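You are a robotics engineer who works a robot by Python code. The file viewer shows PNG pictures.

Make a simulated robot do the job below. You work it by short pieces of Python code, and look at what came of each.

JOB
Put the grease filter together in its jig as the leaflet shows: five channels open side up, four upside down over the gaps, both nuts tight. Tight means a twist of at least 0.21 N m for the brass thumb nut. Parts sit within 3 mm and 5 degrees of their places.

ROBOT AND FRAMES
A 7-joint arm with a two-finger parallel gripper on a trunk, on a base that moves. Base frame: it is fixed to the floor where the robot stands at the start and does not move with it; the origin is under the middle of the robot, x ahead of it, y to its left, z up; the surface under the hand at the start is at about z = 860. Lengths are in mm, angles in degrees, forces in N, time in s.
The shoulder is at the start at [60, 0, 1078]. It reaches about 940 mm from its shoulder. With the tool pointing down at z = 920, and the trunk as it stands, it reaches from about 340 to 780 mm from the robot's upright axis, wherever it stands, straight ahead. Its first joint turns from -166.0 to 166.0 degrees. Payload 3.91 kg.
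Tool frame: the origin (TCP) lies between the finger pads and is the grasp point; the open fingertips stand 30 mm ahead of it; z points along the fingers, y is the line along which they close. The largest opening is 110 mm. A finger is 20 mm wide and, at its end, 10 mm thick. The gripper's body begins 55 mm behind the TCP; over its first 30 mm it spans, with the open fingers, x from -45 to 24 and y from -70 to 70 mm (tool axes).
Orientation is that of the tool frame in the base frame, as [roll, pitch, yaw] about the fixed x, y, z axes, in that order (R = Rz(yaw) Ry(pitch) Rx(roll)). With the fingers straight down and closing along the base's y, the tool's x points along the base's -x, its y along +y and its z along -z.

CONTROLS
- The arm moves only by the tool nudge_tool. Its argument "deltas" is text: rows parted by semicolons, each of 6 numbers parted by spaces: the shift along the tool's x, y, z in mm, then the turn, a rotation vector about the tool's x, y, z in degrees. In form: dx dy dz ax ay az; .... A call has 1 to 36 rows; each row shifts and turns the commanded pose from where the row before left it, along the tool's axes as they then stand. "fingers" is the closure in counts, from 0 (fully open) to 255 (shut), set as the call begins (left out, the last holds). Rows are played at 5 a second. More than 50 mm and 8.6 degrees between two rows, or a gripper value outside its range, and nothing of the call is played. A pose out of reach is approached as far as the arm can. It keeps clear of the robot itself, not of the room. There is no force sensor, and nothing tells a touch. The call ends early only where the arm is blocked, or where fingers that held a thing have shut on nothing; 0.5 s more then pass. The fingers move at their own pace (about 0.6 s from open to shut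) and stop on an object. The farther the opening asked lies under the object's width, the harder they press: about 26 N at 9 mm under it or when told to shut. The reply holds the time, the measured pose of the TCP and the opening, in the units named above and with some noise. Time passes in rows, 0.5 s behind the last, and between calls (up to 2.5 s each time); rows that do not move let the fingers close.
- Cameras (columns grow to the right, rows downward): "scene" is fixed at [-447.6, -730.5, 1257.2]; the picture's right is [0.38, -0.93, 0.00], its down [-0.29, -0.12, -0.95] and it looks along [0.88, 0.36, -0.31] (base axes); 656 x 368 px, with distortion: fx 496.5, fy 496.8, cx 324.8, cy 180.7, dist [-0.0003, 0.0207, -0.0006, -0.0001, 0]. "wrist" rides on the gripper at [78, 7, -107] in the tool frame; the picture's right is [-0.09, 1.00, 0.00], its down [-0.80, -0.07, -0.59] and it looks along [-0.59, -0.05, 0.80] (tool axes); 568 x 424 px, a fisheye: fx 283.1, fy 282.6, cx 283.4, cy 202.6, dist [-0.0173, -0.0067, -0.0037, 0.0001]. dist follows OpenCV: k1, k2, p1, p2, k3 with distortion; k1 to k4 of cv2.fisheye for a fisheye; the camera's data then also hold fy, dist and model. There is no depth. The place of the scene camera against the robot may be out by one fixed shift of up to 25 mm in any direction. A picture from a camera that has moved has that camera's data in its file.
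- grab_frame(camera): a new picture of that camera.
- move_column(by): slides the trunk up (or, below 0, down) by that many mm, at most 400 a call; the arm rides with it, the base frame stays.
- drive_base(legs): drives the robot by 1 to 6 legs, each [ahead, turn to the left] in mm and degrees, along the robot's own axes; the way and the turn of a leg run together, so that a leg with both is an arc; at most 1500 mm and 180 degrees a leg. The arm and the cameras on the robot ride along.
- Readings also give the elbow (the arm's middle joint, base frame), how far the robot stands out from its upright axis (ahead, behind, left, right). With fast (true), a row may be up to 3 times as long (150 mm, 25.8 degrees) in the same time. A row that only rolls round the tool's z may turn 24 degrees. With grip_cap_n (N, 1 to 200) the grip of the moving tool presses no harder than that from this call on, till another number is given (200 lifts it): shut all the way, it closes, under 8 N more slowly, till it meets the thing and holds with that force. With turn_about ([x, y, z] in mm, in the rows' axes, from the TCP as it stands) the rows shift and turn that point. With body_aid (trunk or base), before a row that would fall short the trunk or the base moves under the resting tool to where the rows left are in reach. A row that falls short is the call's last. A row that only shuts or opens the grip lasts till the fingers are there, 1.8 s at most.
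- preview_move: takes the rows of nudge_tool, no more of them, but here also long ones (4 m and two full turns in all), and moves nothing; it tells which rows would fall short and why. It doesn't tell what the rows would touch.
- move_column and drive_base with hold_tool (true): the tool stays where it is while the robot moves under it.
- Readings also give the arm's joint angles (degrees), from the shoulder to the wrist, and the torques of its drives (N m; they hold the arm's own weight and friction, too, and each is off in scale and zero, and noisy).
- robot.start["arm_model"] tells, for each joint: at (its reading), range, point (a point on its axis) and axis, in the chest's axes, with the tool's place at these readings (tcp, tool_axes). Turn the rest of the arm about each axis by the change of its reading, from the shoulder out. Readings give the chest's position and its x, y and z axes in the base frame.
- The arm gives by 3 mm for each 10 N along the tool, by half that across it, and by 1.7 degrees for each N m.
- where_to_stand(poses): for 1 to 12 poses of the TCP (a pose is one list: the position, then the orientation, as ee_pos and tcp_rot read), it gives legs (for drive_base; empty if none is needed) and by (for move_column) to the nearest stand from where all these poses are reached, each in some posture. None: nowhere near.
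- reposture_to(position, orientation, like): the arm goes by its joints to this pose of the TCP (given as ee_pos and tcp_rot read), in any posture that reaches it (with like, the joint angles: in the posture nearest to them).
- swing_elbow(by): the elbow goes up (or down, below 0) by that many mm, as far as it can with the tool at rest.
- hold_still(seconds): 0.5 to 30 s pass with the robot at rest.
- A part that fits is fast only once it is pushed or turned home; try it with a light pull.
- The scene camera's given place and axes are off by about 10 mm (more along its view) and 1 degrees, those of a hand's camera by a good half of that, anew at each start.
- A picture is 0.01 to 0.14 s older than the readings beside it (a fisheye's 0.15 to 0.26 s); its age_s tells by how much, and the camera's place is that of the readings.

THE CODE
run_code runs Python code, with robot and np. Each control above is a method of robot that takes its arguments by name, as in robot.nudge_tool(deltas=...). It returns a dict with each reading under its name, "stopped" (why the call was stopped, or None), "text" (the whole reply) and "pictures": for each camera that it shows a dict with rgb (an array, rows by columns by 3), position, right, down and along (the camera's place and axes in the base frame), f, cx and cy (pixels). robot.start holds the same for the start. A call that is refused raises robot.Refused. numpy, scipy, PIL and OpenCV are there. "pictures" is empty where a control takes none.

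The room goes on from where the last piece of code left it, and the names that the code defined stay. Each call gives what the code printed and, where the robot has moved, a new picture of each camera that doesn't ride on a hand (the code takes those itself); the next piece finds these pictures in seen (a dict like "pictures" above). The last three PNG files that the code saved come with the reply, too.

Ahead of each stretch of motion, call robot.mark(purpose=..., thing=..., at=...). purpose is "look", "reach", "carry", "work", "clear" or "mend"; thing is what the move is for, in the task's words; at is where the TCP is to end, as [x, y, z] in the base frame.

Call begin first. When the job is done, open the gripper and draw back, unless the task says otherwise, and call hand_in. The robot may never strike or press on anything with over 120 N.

Request:
begin()

```text
The code runs in /workdir/runs/start0.
clock: 0.0
ee_pos: [264.7, -369.2, 1171.9]
tcp_rot: [-179.9, -0.1, -179.9]
width: 109.7
joint angles: [8.1, 10.8, -60.3, 102.5, 9.9, 72.3, -70.9]
joint torques: [-0.08, -7.25, -1.09, -5.47, -0.14, 0.03, 0.07]
elbow: [142.3, -44.9, 1450.6]
trunk travel left (down, up): [-523.0, 87.0]
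robot x, y, heading: [-2.8, 0.3, -0.2]
stands out: [313.0, 250.0, 258.0, 439.0]
chest position: [1.0, -0.0, 1078.1]
chest axes: [[1.0, 0.0, 0.0], [0.0, 1.0, 0.0], [0.0, 0.0, 1.0]]
at 0 s; pictures: scene
```

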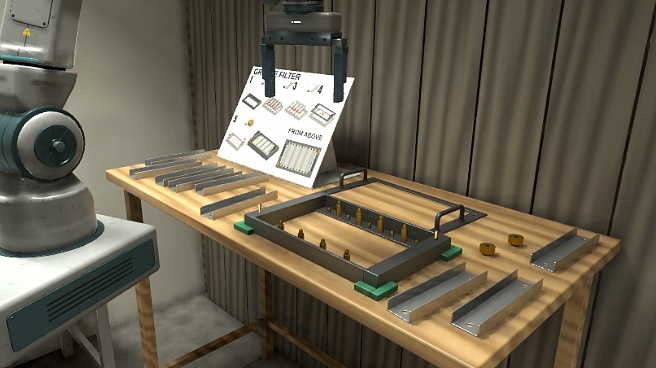

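```python
from PIL import Image
import cv2
print({k:v for k,v in robot.start.items() if k not in('pictures',)})
r=robot.grab_frame(camera='scene'); S=r['pictures']['scene']
print({k:v for k,v in S.items() if k!='rgb'})
r=robot.grab_frame(camera='wrist'); W=r['pictures']['wrist']
print({k:v for k,v in W.items() if k!='rgb'})
print(r['text'])
Image.fromarray(S['rgb']).resize((1968,1104),Image.LANCZOS).save('s.png')
Image.fromarray(W['rgb']).resize((1704,1272),Image.LANCZOS).save('w.png')
```

```text
{'stopped': None, 'text': 'clock: 0.0\nee_pos: [264.7, -369.2, 1171.9]\ntcp_rot: [-179.9, -0.1, -179.9]\nwidth: 109.7\njoint angles: [8.1, 10.8, -60.3, 102.5, 9.9, 72.3, -70.9]\njoint torques: [-0.08, -7.25, -1.09, -5.47, -0.14, 0.03, 0.07]\nelbow: [142.3, -44.9, 1450.6]\ntrunk travel left (down, up): [-523.0, 87.0]\nrobot x, y, heading: [-2.8, 0.3, -0.2]\nstands out: [313.0, 250.0, 258.0, 439.0]\nchest position: [1.0, -0.0, 1078.1]\nchest axes: [[1.0, 0.0, 0.0], [0.0, 1.0, 0.0], [0.0, 0.0, 1.0]]', 'clock': 0.0, 'ee_pos': [264.7, -369.2, 1171.9], 'tcp_rot': [-179.9, -0.1, -179.9], 'width': 109.7, 'joint angles': [8.1, 10.8, -60.3, 102.5, 9.9, 72.3, -70.9], 'joint torques': [-0.08, -7.25, -1.09, -5.47, -0.14, 0.03, 0.07], 'elbow': [142.3, -44.9, 1450.6], 'trunk travel left (down, up)': [-523.0, 87.0], 'robot x, y, heading': [-2.8, 0.3, -0.2], 'stands out': [313.0, 250.0, 258.0, 439.0], 'chest position': [1.0, -0.0, 1078.1], 'chest axes': [[1.0, 0.0, 0.0], [0.0, 1.0, 0.0], [0.0, 0.0, 1.0]], 'arm_model': {'at': [8.06, 10.84, -60.27, 102.51, 9.87, 72.31, -70.92], 'range': [[-164.0, 164.0], [-84.0, 118.0], [-147.0, 147.0], [2.0, 147.0], [-164.0, 164.0], [-115.0, 115.0], [-172.0, 172.0]], 'point': [[60.0, 0.0, -159.9], [60.0, 0.0, 0.1], [81.2, -3.0, 112.0], [144.4, -45.1, 369.8], [189.1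, -154.5, 371.2], [263.3, -368.8, 298.9], [263.3, -368.8, 228.9]], 'axis': [[0.0, 0.0, -1.0], [0.1402, 0.9901, 0.0], [0.1862, -0.0263, 0.9822], [0.914, 0.3715, -0.1633], [0.3117, -0.9003, -0.3037], [0.945, 0.3271, 0.0001], [0.0001, -0.0001, -1.0]], 'slides': [False, False, False, False, False, False, False], 'tcp': [263.3, -368.8, 93.9], 'tool_axes': [[-1.0, -0.0002, -0.0001], [-0.0002, 1.0, -0.0001], [0.0001, -0.0001, -1.0]]}}
{'position': array([-447.6, -730.5, 1257.2]), 'right': array([ 0.3782, -0.9257,  0.    ]), 'down': array([-0.2869, -0.1172, -0.9508]), 'along': array([ 0.8802,  0.3595, -0.3099]), 'f': 496.5, 'cx': 324.8, 'cy': 180.7, 'fy': 496.8, 'dist': array([-0.0003,  0.0207, -0.0006, -0.0001,  0.    ]), 'model': 'radial', 'age_s': 0.02}
{'position': array([ 186.6, -362.3, 1278.4]), 'right': array([8.810e-02, 9.961e-01, 4.000e-04]), 'down': array([ 0.8009, -0.0711,  0.5946]), 'along': array([ 0.5923, -0.052 , -0.804 ]), 'f': 283.1, 'cx': 283.4, 'cy': 202.6, 'fy': 282.6, 'dist': array([-0.0173, -0.0067, -0.0037,  0.0001]), 'model': 'fisheye', 'age_s': 0.198}
taken
at 0 s; pictures: s.png, w.png
```

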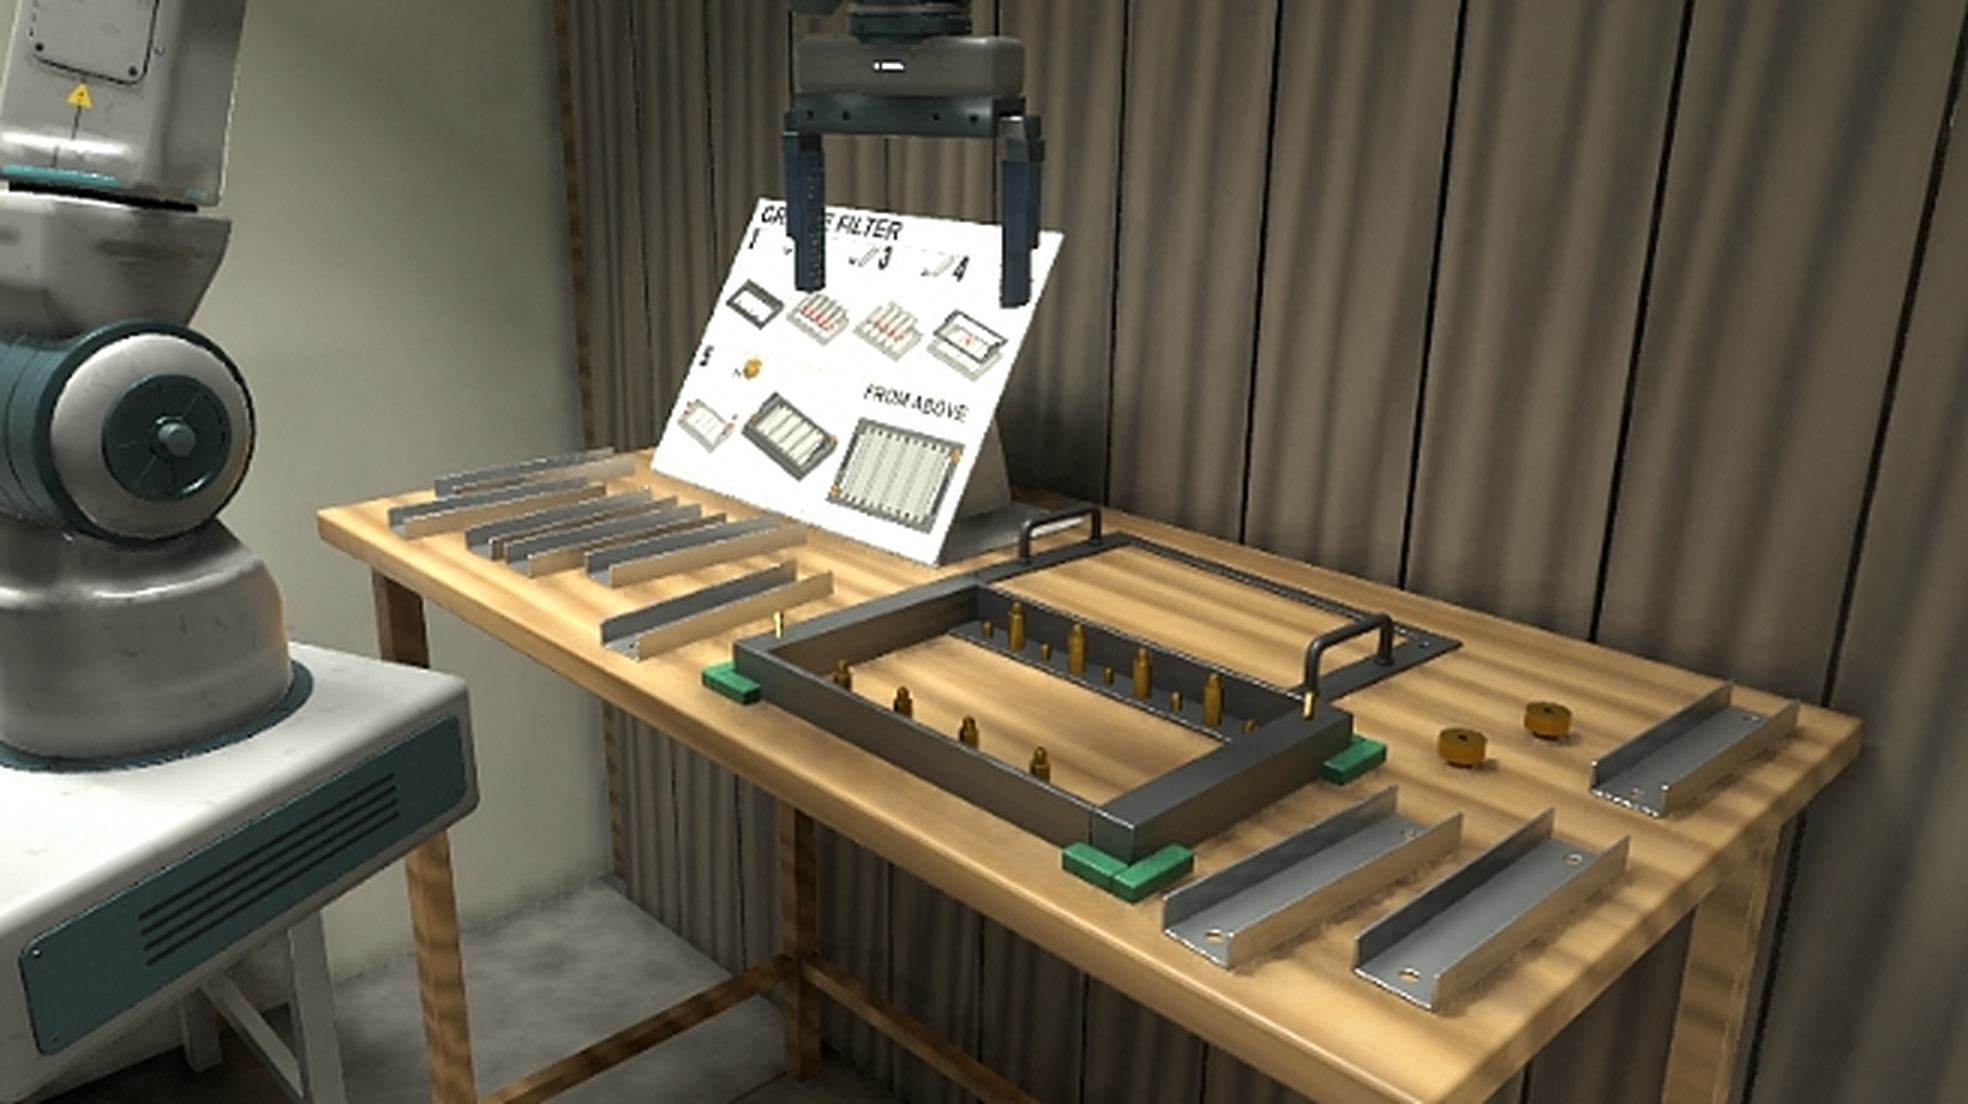

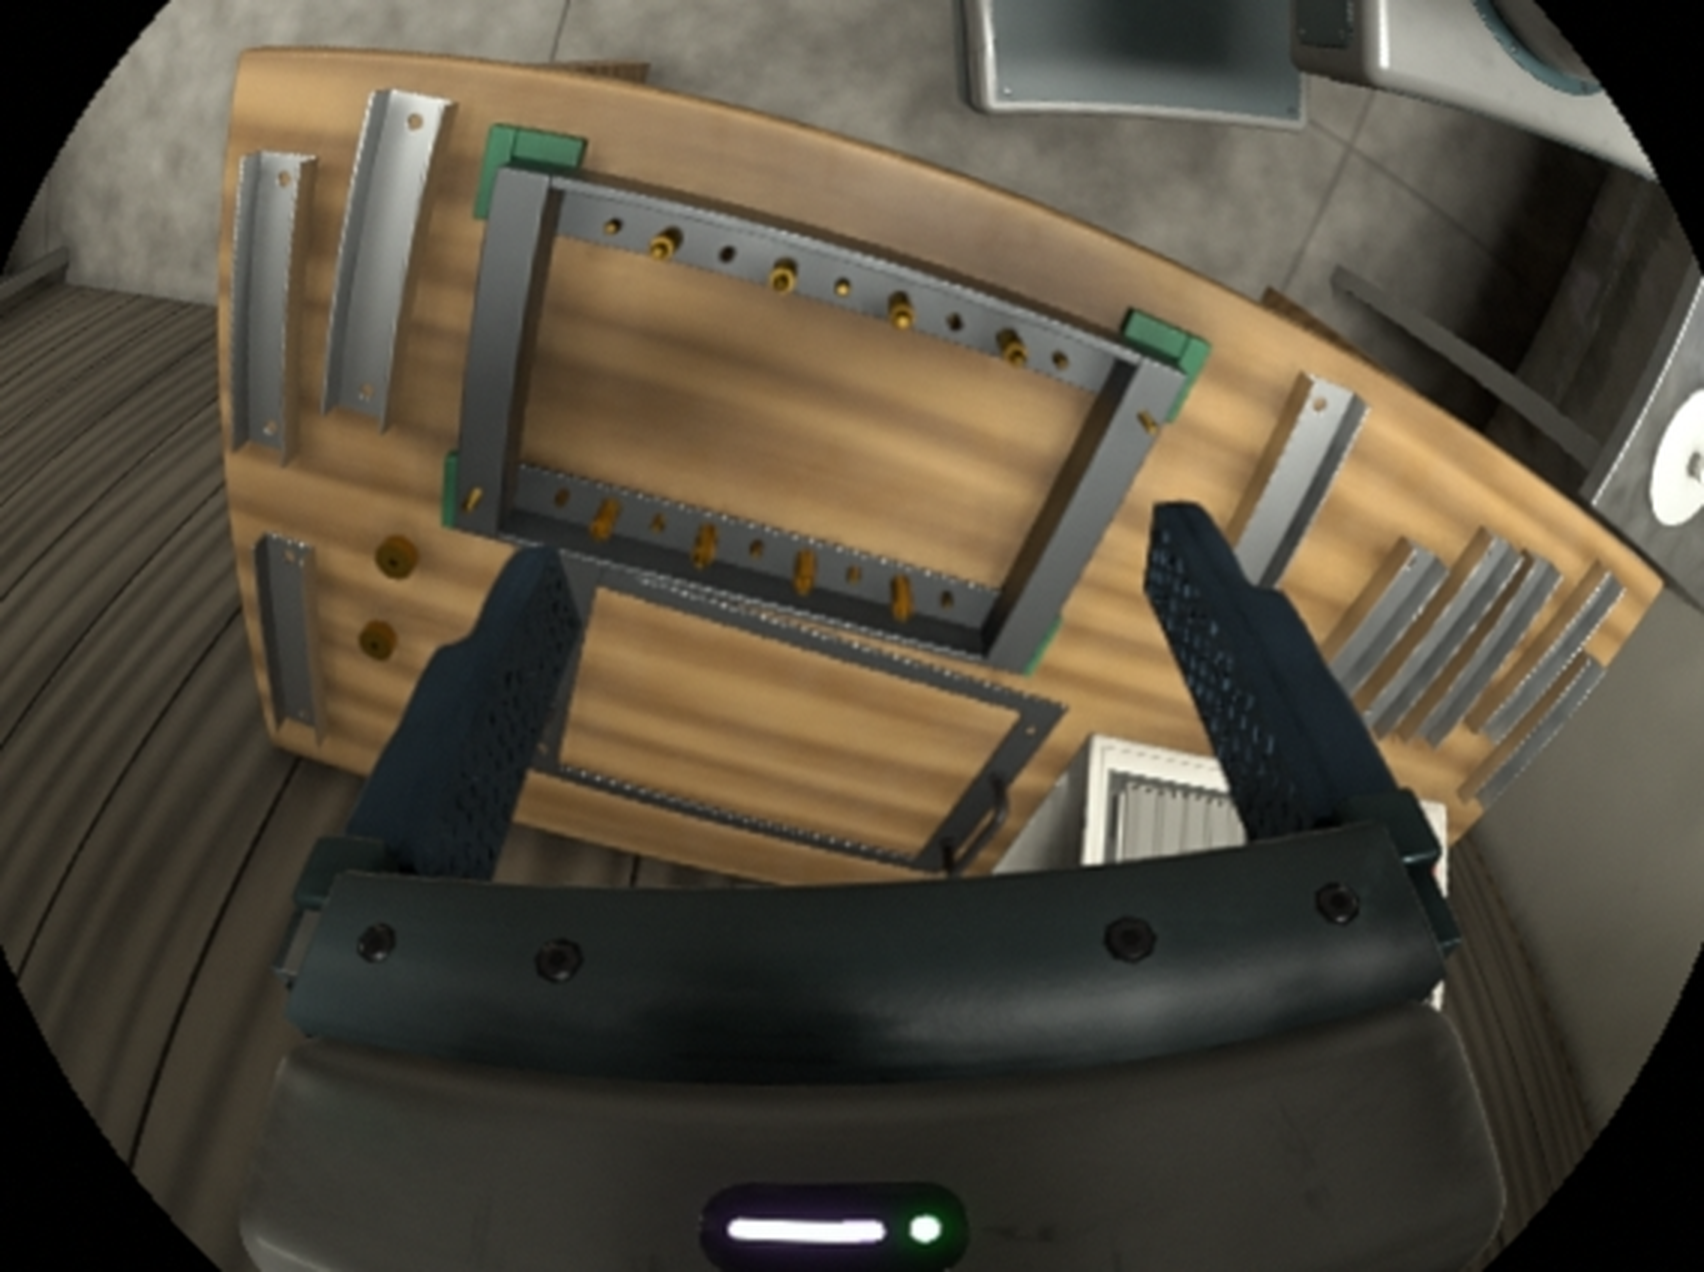

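```python
from scipy.spatial.transform import Rotation as Rot
def grab(cam,n=1):
    ims=[]
    for i in range(n):
        r=robot.grab_frame(camera=cam); P=r['pictures'][cam]; ims.append(P['rgb'].astype(np.float32))
    P=dict(P); P['rgb']=np.clip(np.mean(ims,0),0,255).astype(np.uint8); P['rgbf']=np.mean(ims,0)
    return P
def camR(P): 
    R=np.array([P['right'],P['down'],P['along']],float)
    u,s,vt=np.linalg.svd(R); return u@vt
def proj(P,X):
    X=np.asarray(X,float); c=(X-P['position'])@camR(P).T
    d=P['dist']
    if P['model']=='fisheye':
        r=np.hypot(c[...,0],c[...,1]); th=np.arctan2(r,c[...,2])
        td=th*(1+d[0]*th**2+d[1]*th**4+d[2]*th**6+d[3]*th**8)
        s=td/np.maximum(r,1e-9); x=c[...,0]*s; y=c[...,1]*s
    else:
        a=c[...,0]/c[...,2]; b=c[...,1]/c[...,2]; r2=a*a+b*b
        k=1+d[0]*r2+d[1]*r2**2+d[4]*r2**3
        x=a*k+2*d[2]*a*b+d[3]*(r2+2*a*a); y=b*k+d[2]*(r2+2*b*b)+2*d[3]*a*b
    return np.stack([P['f']*x+P['cx'],P['fy']*y+P['cy']],-1)
def ray(P,uv):
    uv=np.asarray(uv,float); x=(uv[...,0]-P['cx'])/P['f']; y=(uv[...,1]-P['cy'])/P['fy']; d=P['dist']
    if P['model']=='fisheye':
        td=np.hypot(x,y); th=td.copy()
        for i in range(20): th=td/(1+d[0]*th**2+d[1]*th**4+d[2]*th**6+d[3]*th**8)
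        s=np.sin(th)/np.maximum(td,1e-9); c=np.stack([x*s,y*s,np.cos(th)],-1)
    else:
        a,b=x.copy(),y.copy()
        for i in range(20):
            r2=a*a+b*b;k=1+d[0]*r2+d[1]*r2**2+d[4]*r2**3
            a,b=(x-2*d[2]*a*b-d[3]*(r2+2*a*a))/k,(y-d[2]*(r2+2*b*b)-2*d[3]*a*b)/k
        c=np.stack([a,b,np.ones_like(a)],-1); c/=np.linalg.norm(c,axis=-1,keepdims=True)
    return c@camR(P)
def onz(P,uv,z):
    r=ray(P,uv); t=(z-P['position'][2])/r[...,2]; return P['position']+r*t[...,None]
def ortho(P,z,x0,x1,y0,y1,s=2,name=None,grid=50):
    xs=np.arange(x1,x0,-1/s); ys=np.arange(y1,y0,-1/s)
    X,Y=np.meshgrid(xs,ys,indexing='ij'); uv=proj(P,np.stack([X,Y,np.full_like(X,z)],-1)).astype(np.float32)
    im=cv2.remap(P['rgb'],uv[...,0],uv[...,1],cv2.INTER_CUBIC)
    if grid:
        for x in np.arange(np.ceil(x0/grid)*grid,x1,grid):
            for y in np.arange(np.ceil(y0/grid)*grid,y1,grid):
                cv2.drawMarker(im,(int(round((y1-y)*s)),int(round((x1-x)*s))),(255,0,0),cv2.MARKER_CROSS,7,1)
            cv2.putText(im,str(int(x)),(2,int((x1-x)*s)),0,0.5,(0,255,255),1)
        for y in np.arange(np.ceil(y0/grid)*grid,y1,grid): cv2.putText(im,str(int(y)),(int((y1-y)*s),12),0,0.5,(0,255,255),1)
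    if name: Image.fromarray(im).save(name)
    return im
def crop(P,u0,v0,u1,v1,s,name,gain=1,pts=None):
    im=P['rgb'][v0:v1,u0:u1]
    im=cv2.resize(im,None,fx=s,fy=s,interpolation=cv2.INTER_CUBIC)
    if gain!=1: im=(255*(im/255.)**(1/gain)).astype(np.uint8)
    if pts is not None:
        for p in np.reshape(pts,(-1,2)): cv2.drawMarker(im,(int(round((p[0]-u0+.5)*s-.5)),int(round((p[1]-v0+.5)*s-.5))),(255,0,0),cv2.MARKER_CROSS,9,1)
    Image.fromarray(im).save(name)
S0=grab('scene',12); W0=grab('wrist',12)
print(robot.grab_frame(camera='scene')['text'])
crop(S0,210,55,365,195,9,'a.png')
ortho(W0,860,-100,700,-800,300,1.5,'b.png')
ortho(S0,860,-100,700,-800,300,1.5,'c.png')
```

```text
taken
at 0 s; pictures: a.png, b.png, c.png
```

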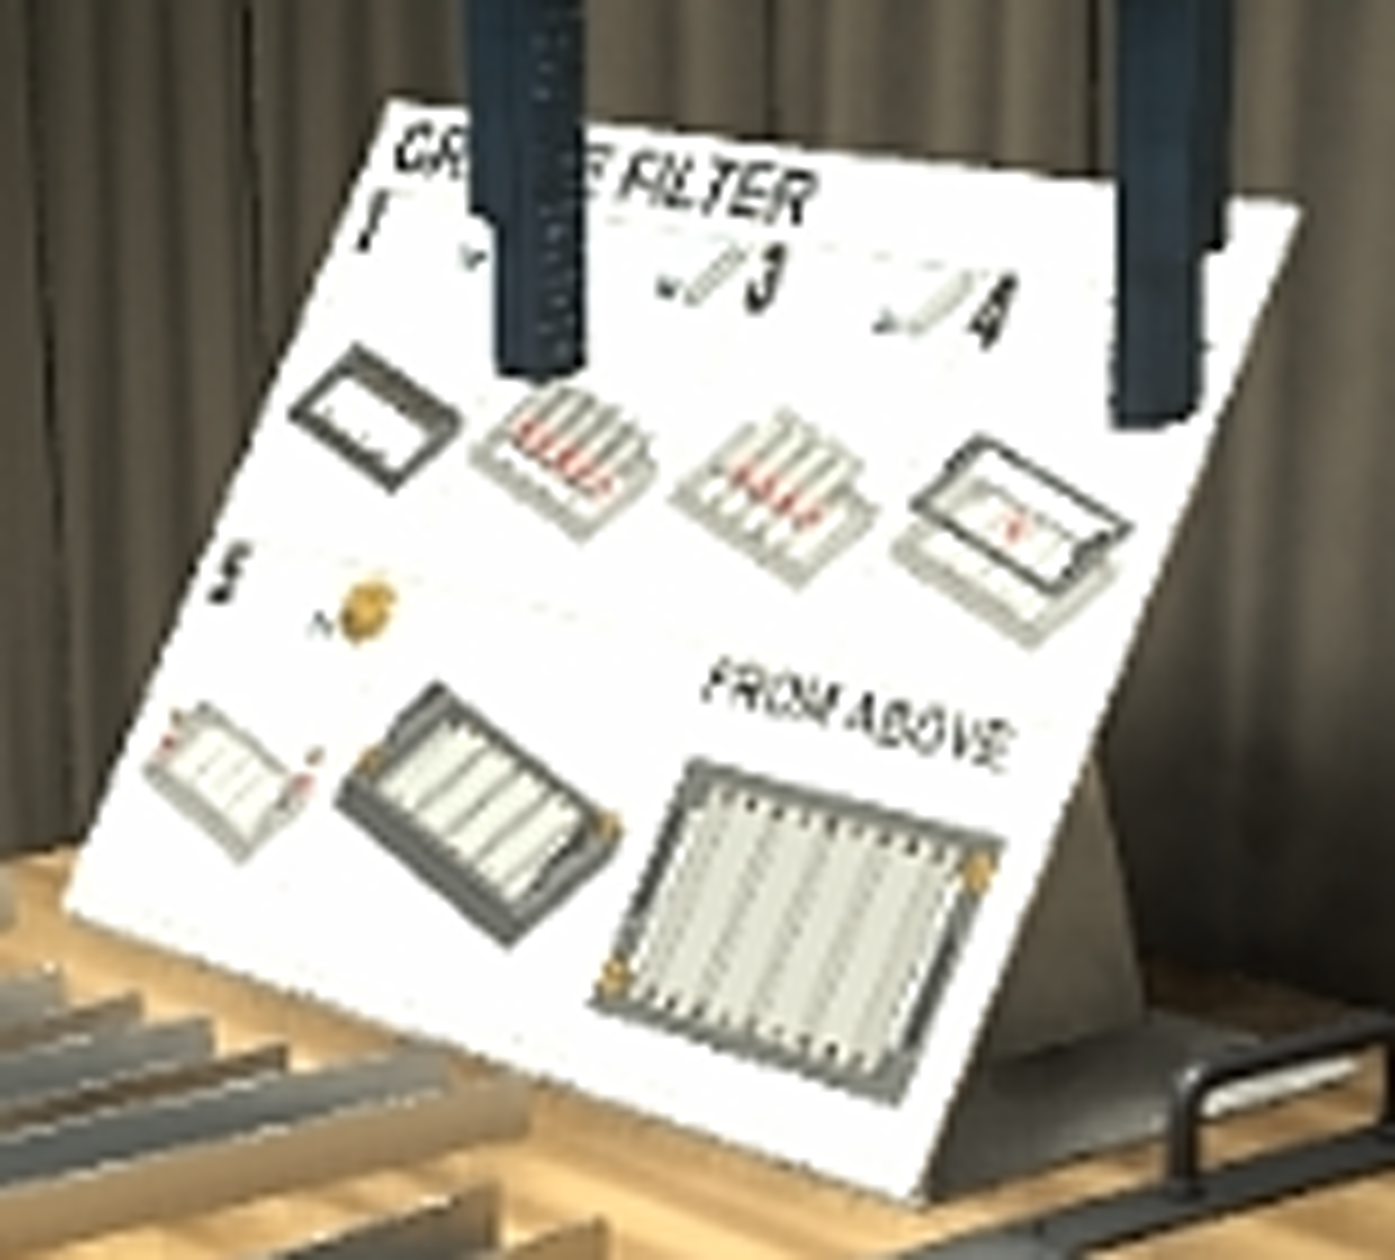

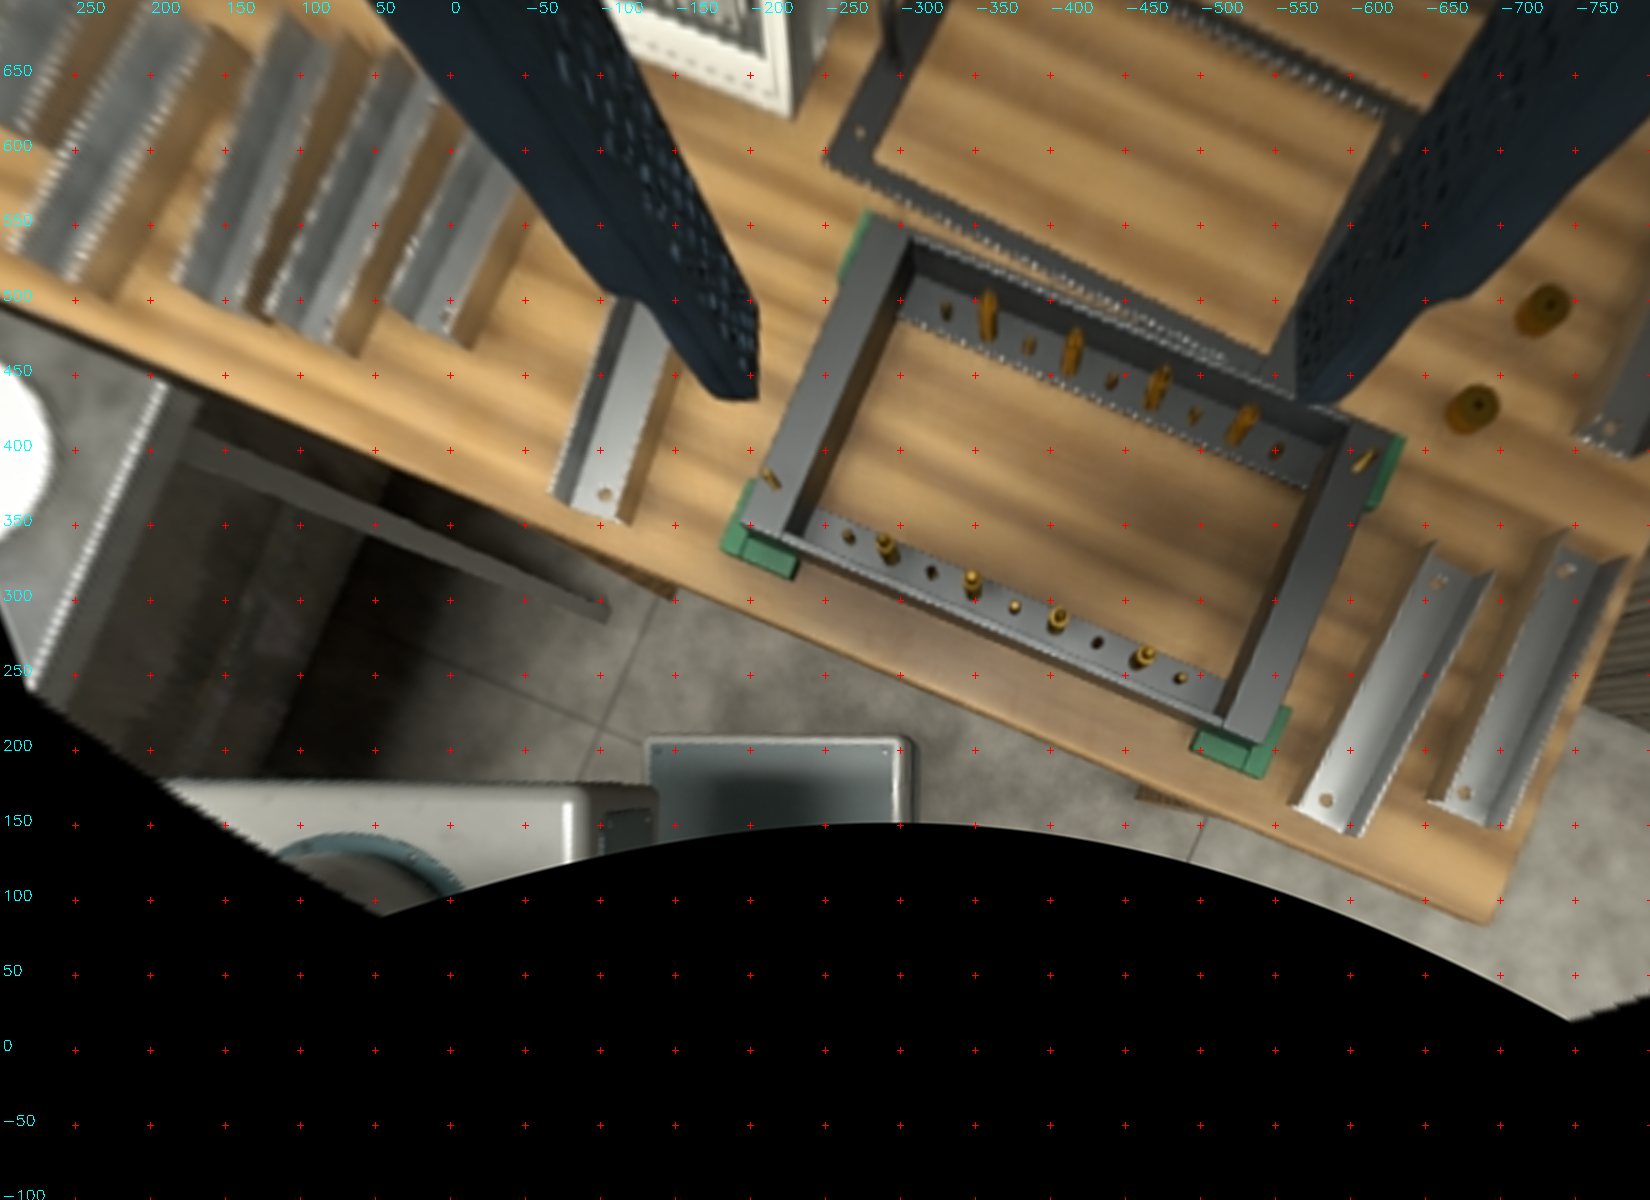

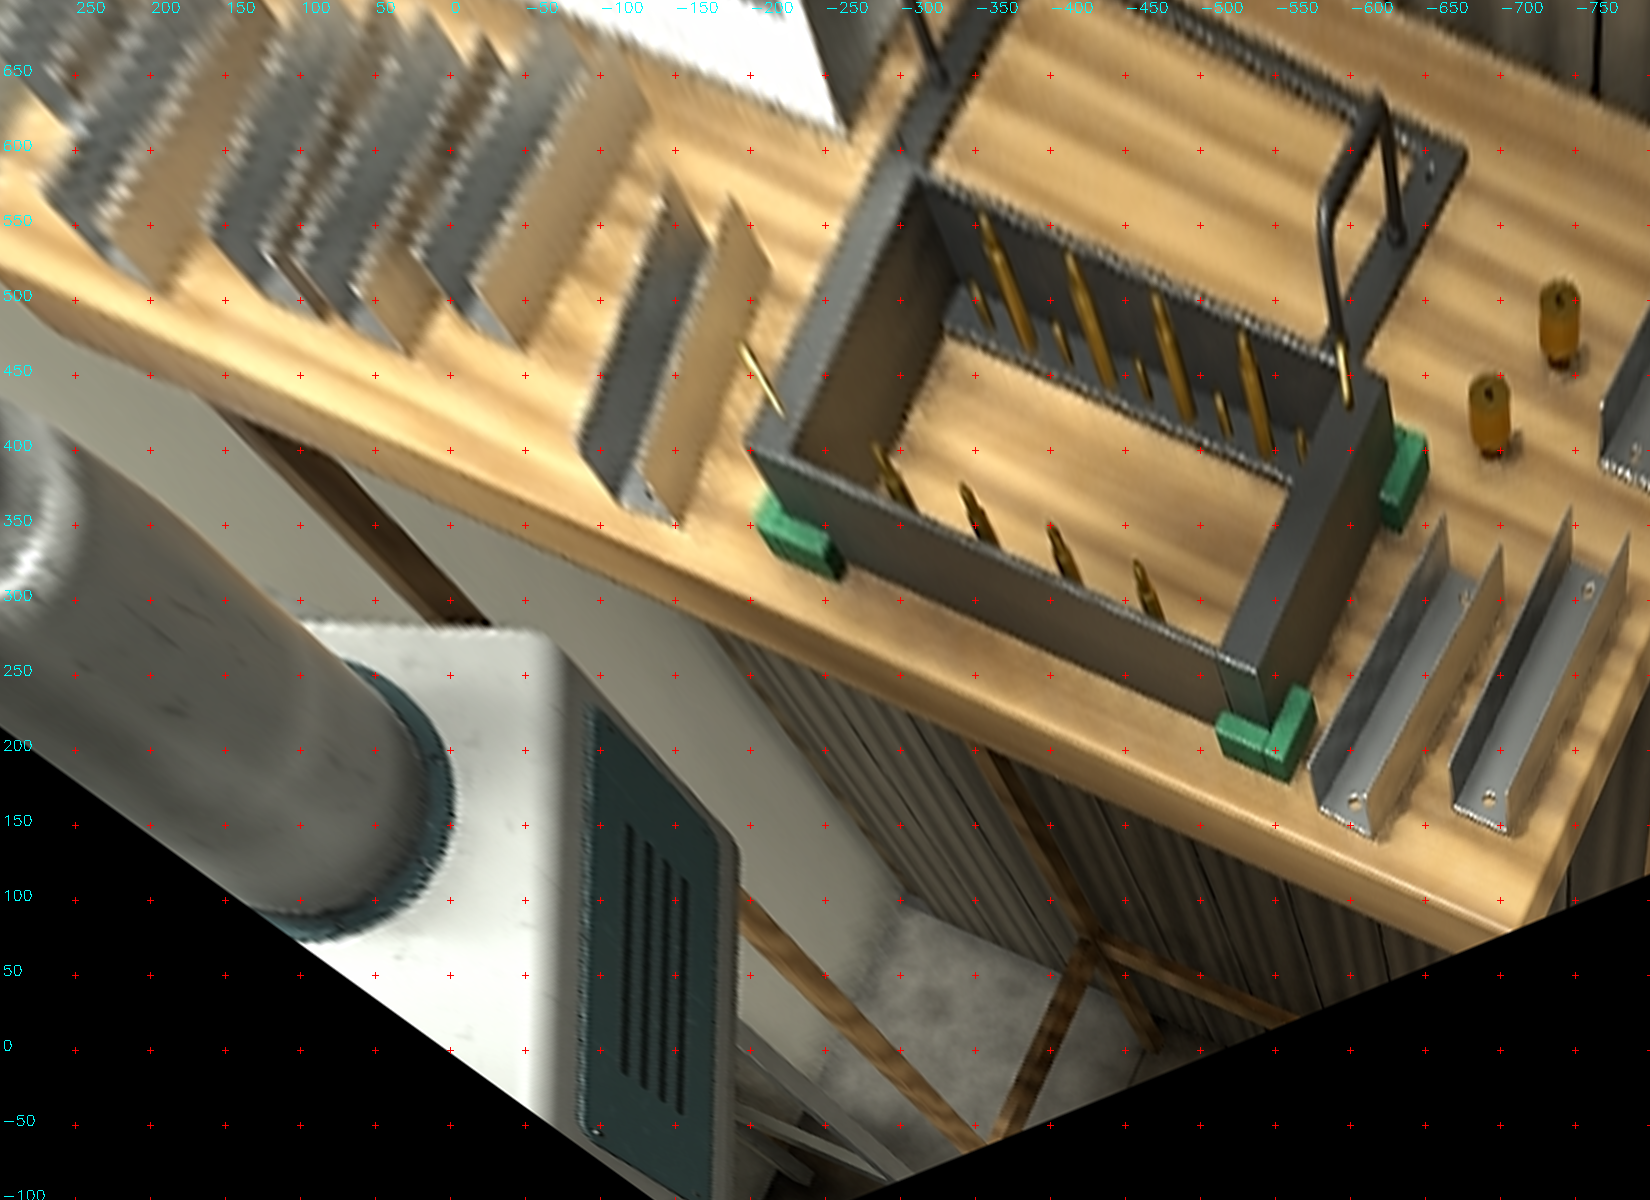

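```python
for i in range(4):
    r=robot.grab_frame(camera='wrist'); P=r['pictures']['wrist']; print(P['position'],P['along'],P['age_s'],list(r.keys()))
crop(S0,225,160,495,310,7,'a.png',1.3)
crop(S0,375,215,625,345,7,'b.png',1.2)
crop(W0,60,10,420,240,5,'c.png',1.3)
```

```text
[ 186.6 -362.3 1278.4] [ 0.5923 -0.052  -0.804 ] 0.198 ['stopped', 'text', 'taken', 'pictures']
[ 186.6 -362.3 1278.4] [ 0.5923 -0.052  -0.804 ] 0.198 ['stopped', 'text', 'taken', 'pictures']
[ 186.6 -362.3 1278.4] [ 0.5923 -0.052  -0.804 ] 0.198 ['stopped', 'text', 'taken', 'pictures']
[ 186.6 -362.3 1278.4] [ 0.5923 -0.052  -0.804 ] 0.198 ['stopped', 'text', 'taken', 'pictures']
at 0 s; pictures: a.png, b.png, c.png
```

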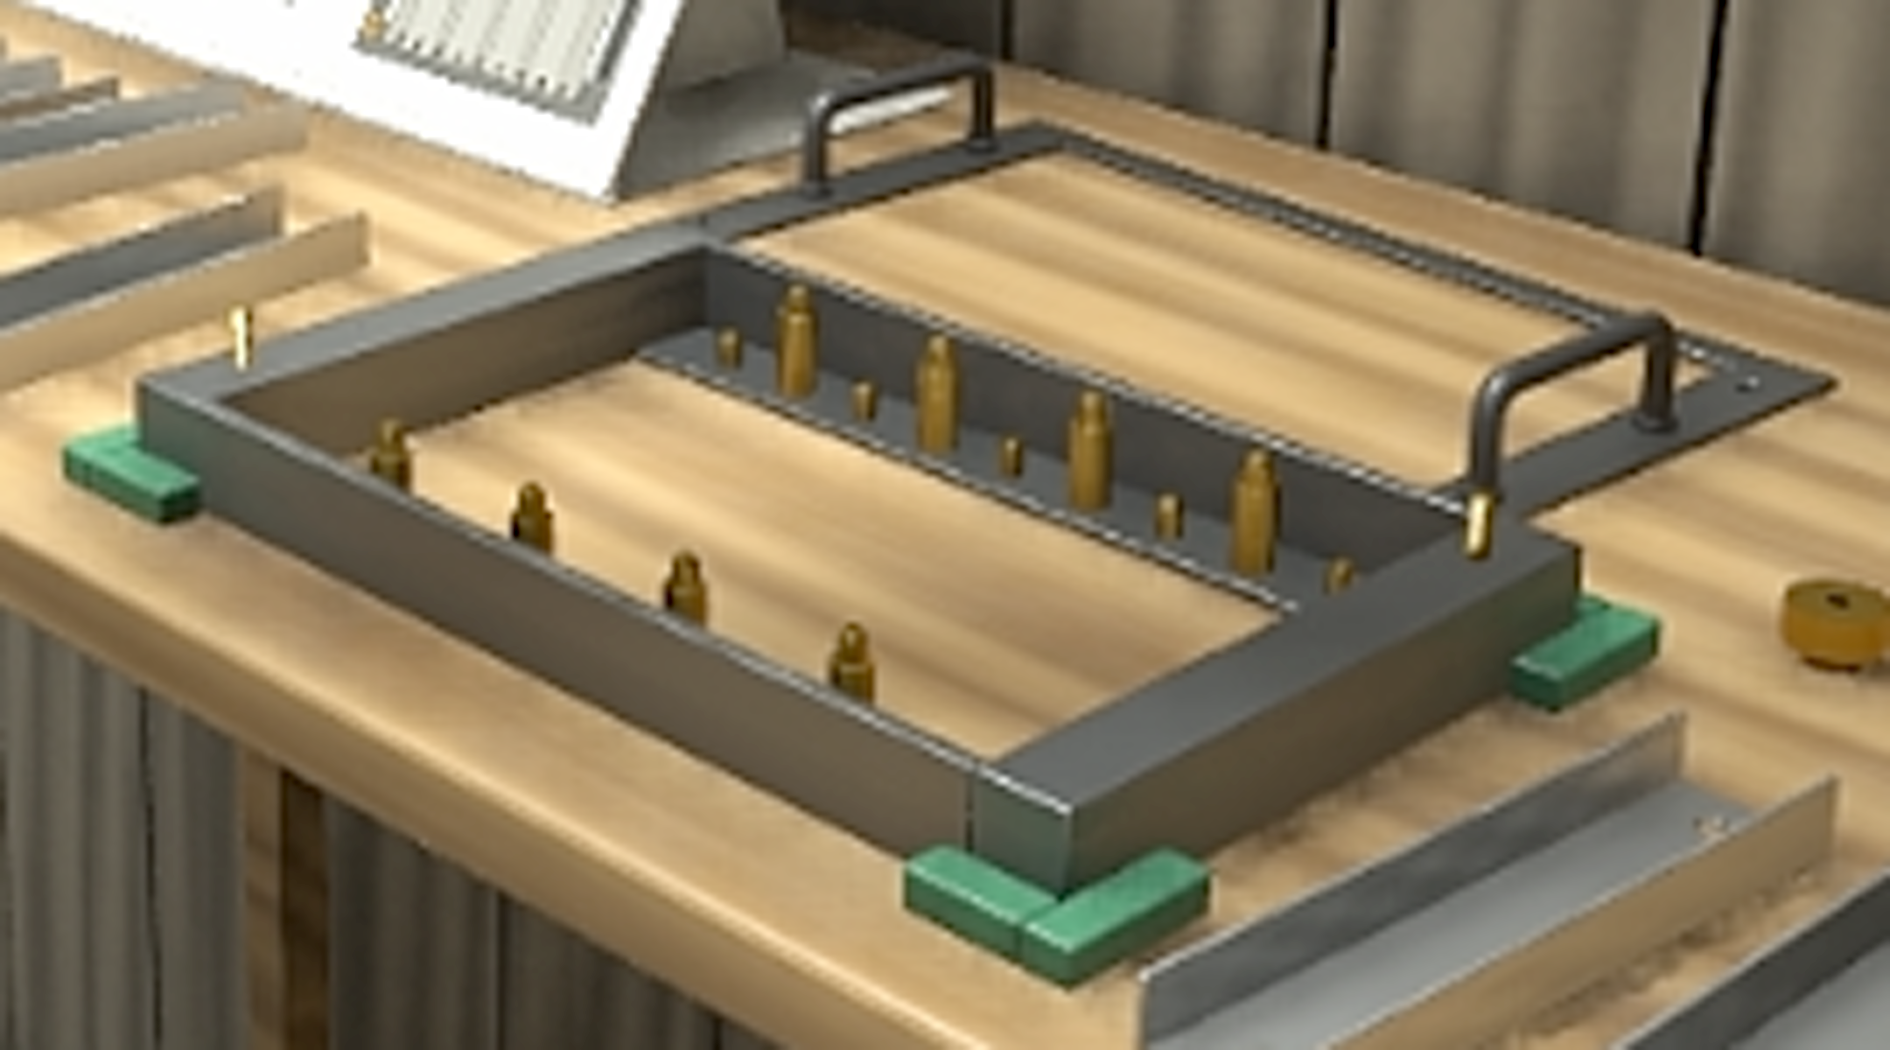

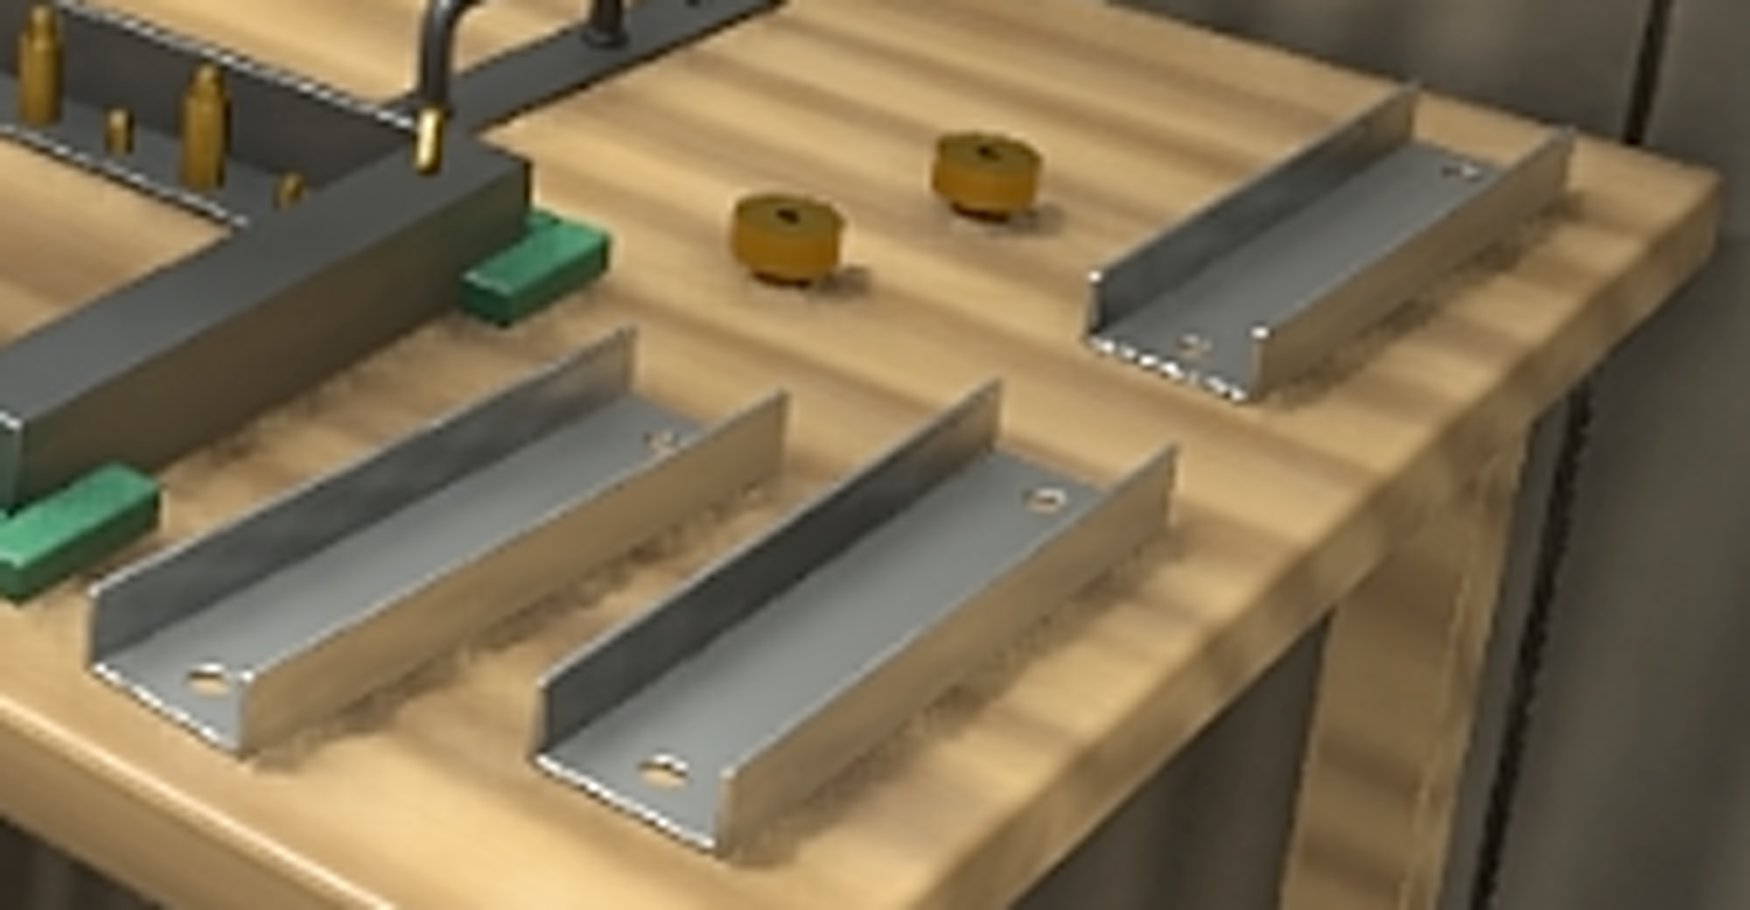

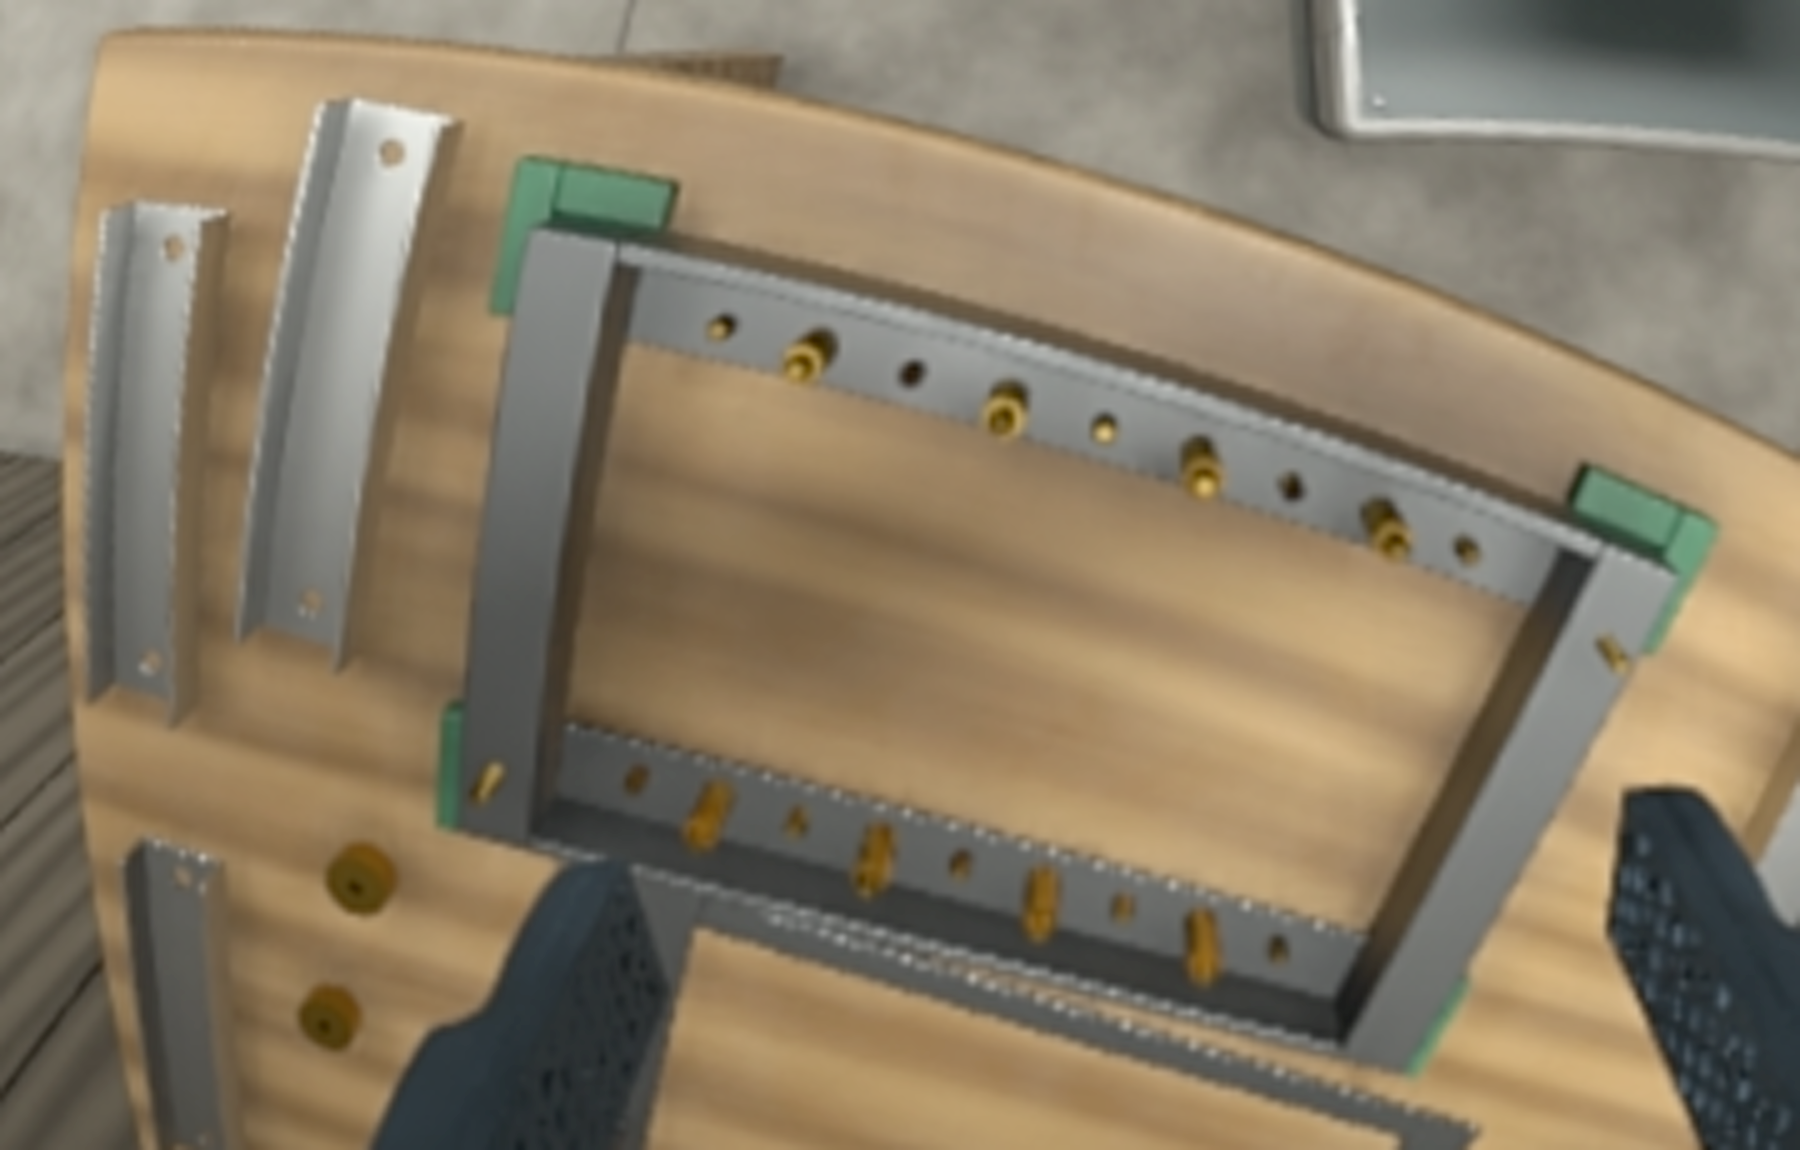

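```python
PSI=-23.2
RT=Rot.from_euler('z',PSI,degrees=True).as_matrix()   # table axes (u,v,z) -> base
def T2B(p): return np.asarray(p,float)@RT.T
def B2T(p): return np.asarray(p,float)@RT
def orthoT(P,z,u0,u1,v0,v1,s=2,name=None,grid=50,gain=1,pts=None):
    xs=np.arange(u1,u0,-1/s); ys=np.arange(v1,v0,-1/s)
    X,Y=np.meshgrid(xs,ys,indexing='ij'); uv=proj(P,T2B(np.stack([X,Y,np.full_like(X,z)],-1))).astype(np.float32)
    im=cv2.remap(P['rgb'],uv[...,0],uv[...,1],cv2.INTER_CUBIC)
    if gain!=1: im=(255*(im/255.)**(1/gain)).astype(np.uint8)
    if grid:
        for x in np.arange(np.ceil(u0/grid)*grid,u1,grid):
            for y in np.arange(np.ceil(v0/grid)*grid,v1,grid):
                cv2.drawMarker(im,(int(round((v1-y)*s)),int(round((u1-x)*s))),(255,0,0),cv2.MARKER_CROSS,7,1)
            cv2.putText(im,str(int(x)),(2,int((u1-x)*s)),0,0.5,(0,255,255),1)
        for y in np.arange(np.ceil(v0/grid)*grid,v1,grid): cv2.putText(im,str(int(y)),(int((v1-y)*s),12),0,0.5,(0,255,255),1)
    if pts is not None:
        for p in pts: cv2.drawMarker(im,(int(round((v1-p[1])*s)),int(round((u1-p[0])*s))),(0,255,0),cv2.MARKER_TILTED_CROSS,7,1)
    if name: Image.fromarray(im).save(name)
    return im
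orthoT(W0,860,250,950,-700,650,1.4,'a.png')
orthoT(S0,860,250,950,-700,650,1.4,'b.png')
crop(S0,95,135,295,235,9,'c.png',1.2)
```

```text
at 0 s; pictures: a.png, b.png, c.png
```

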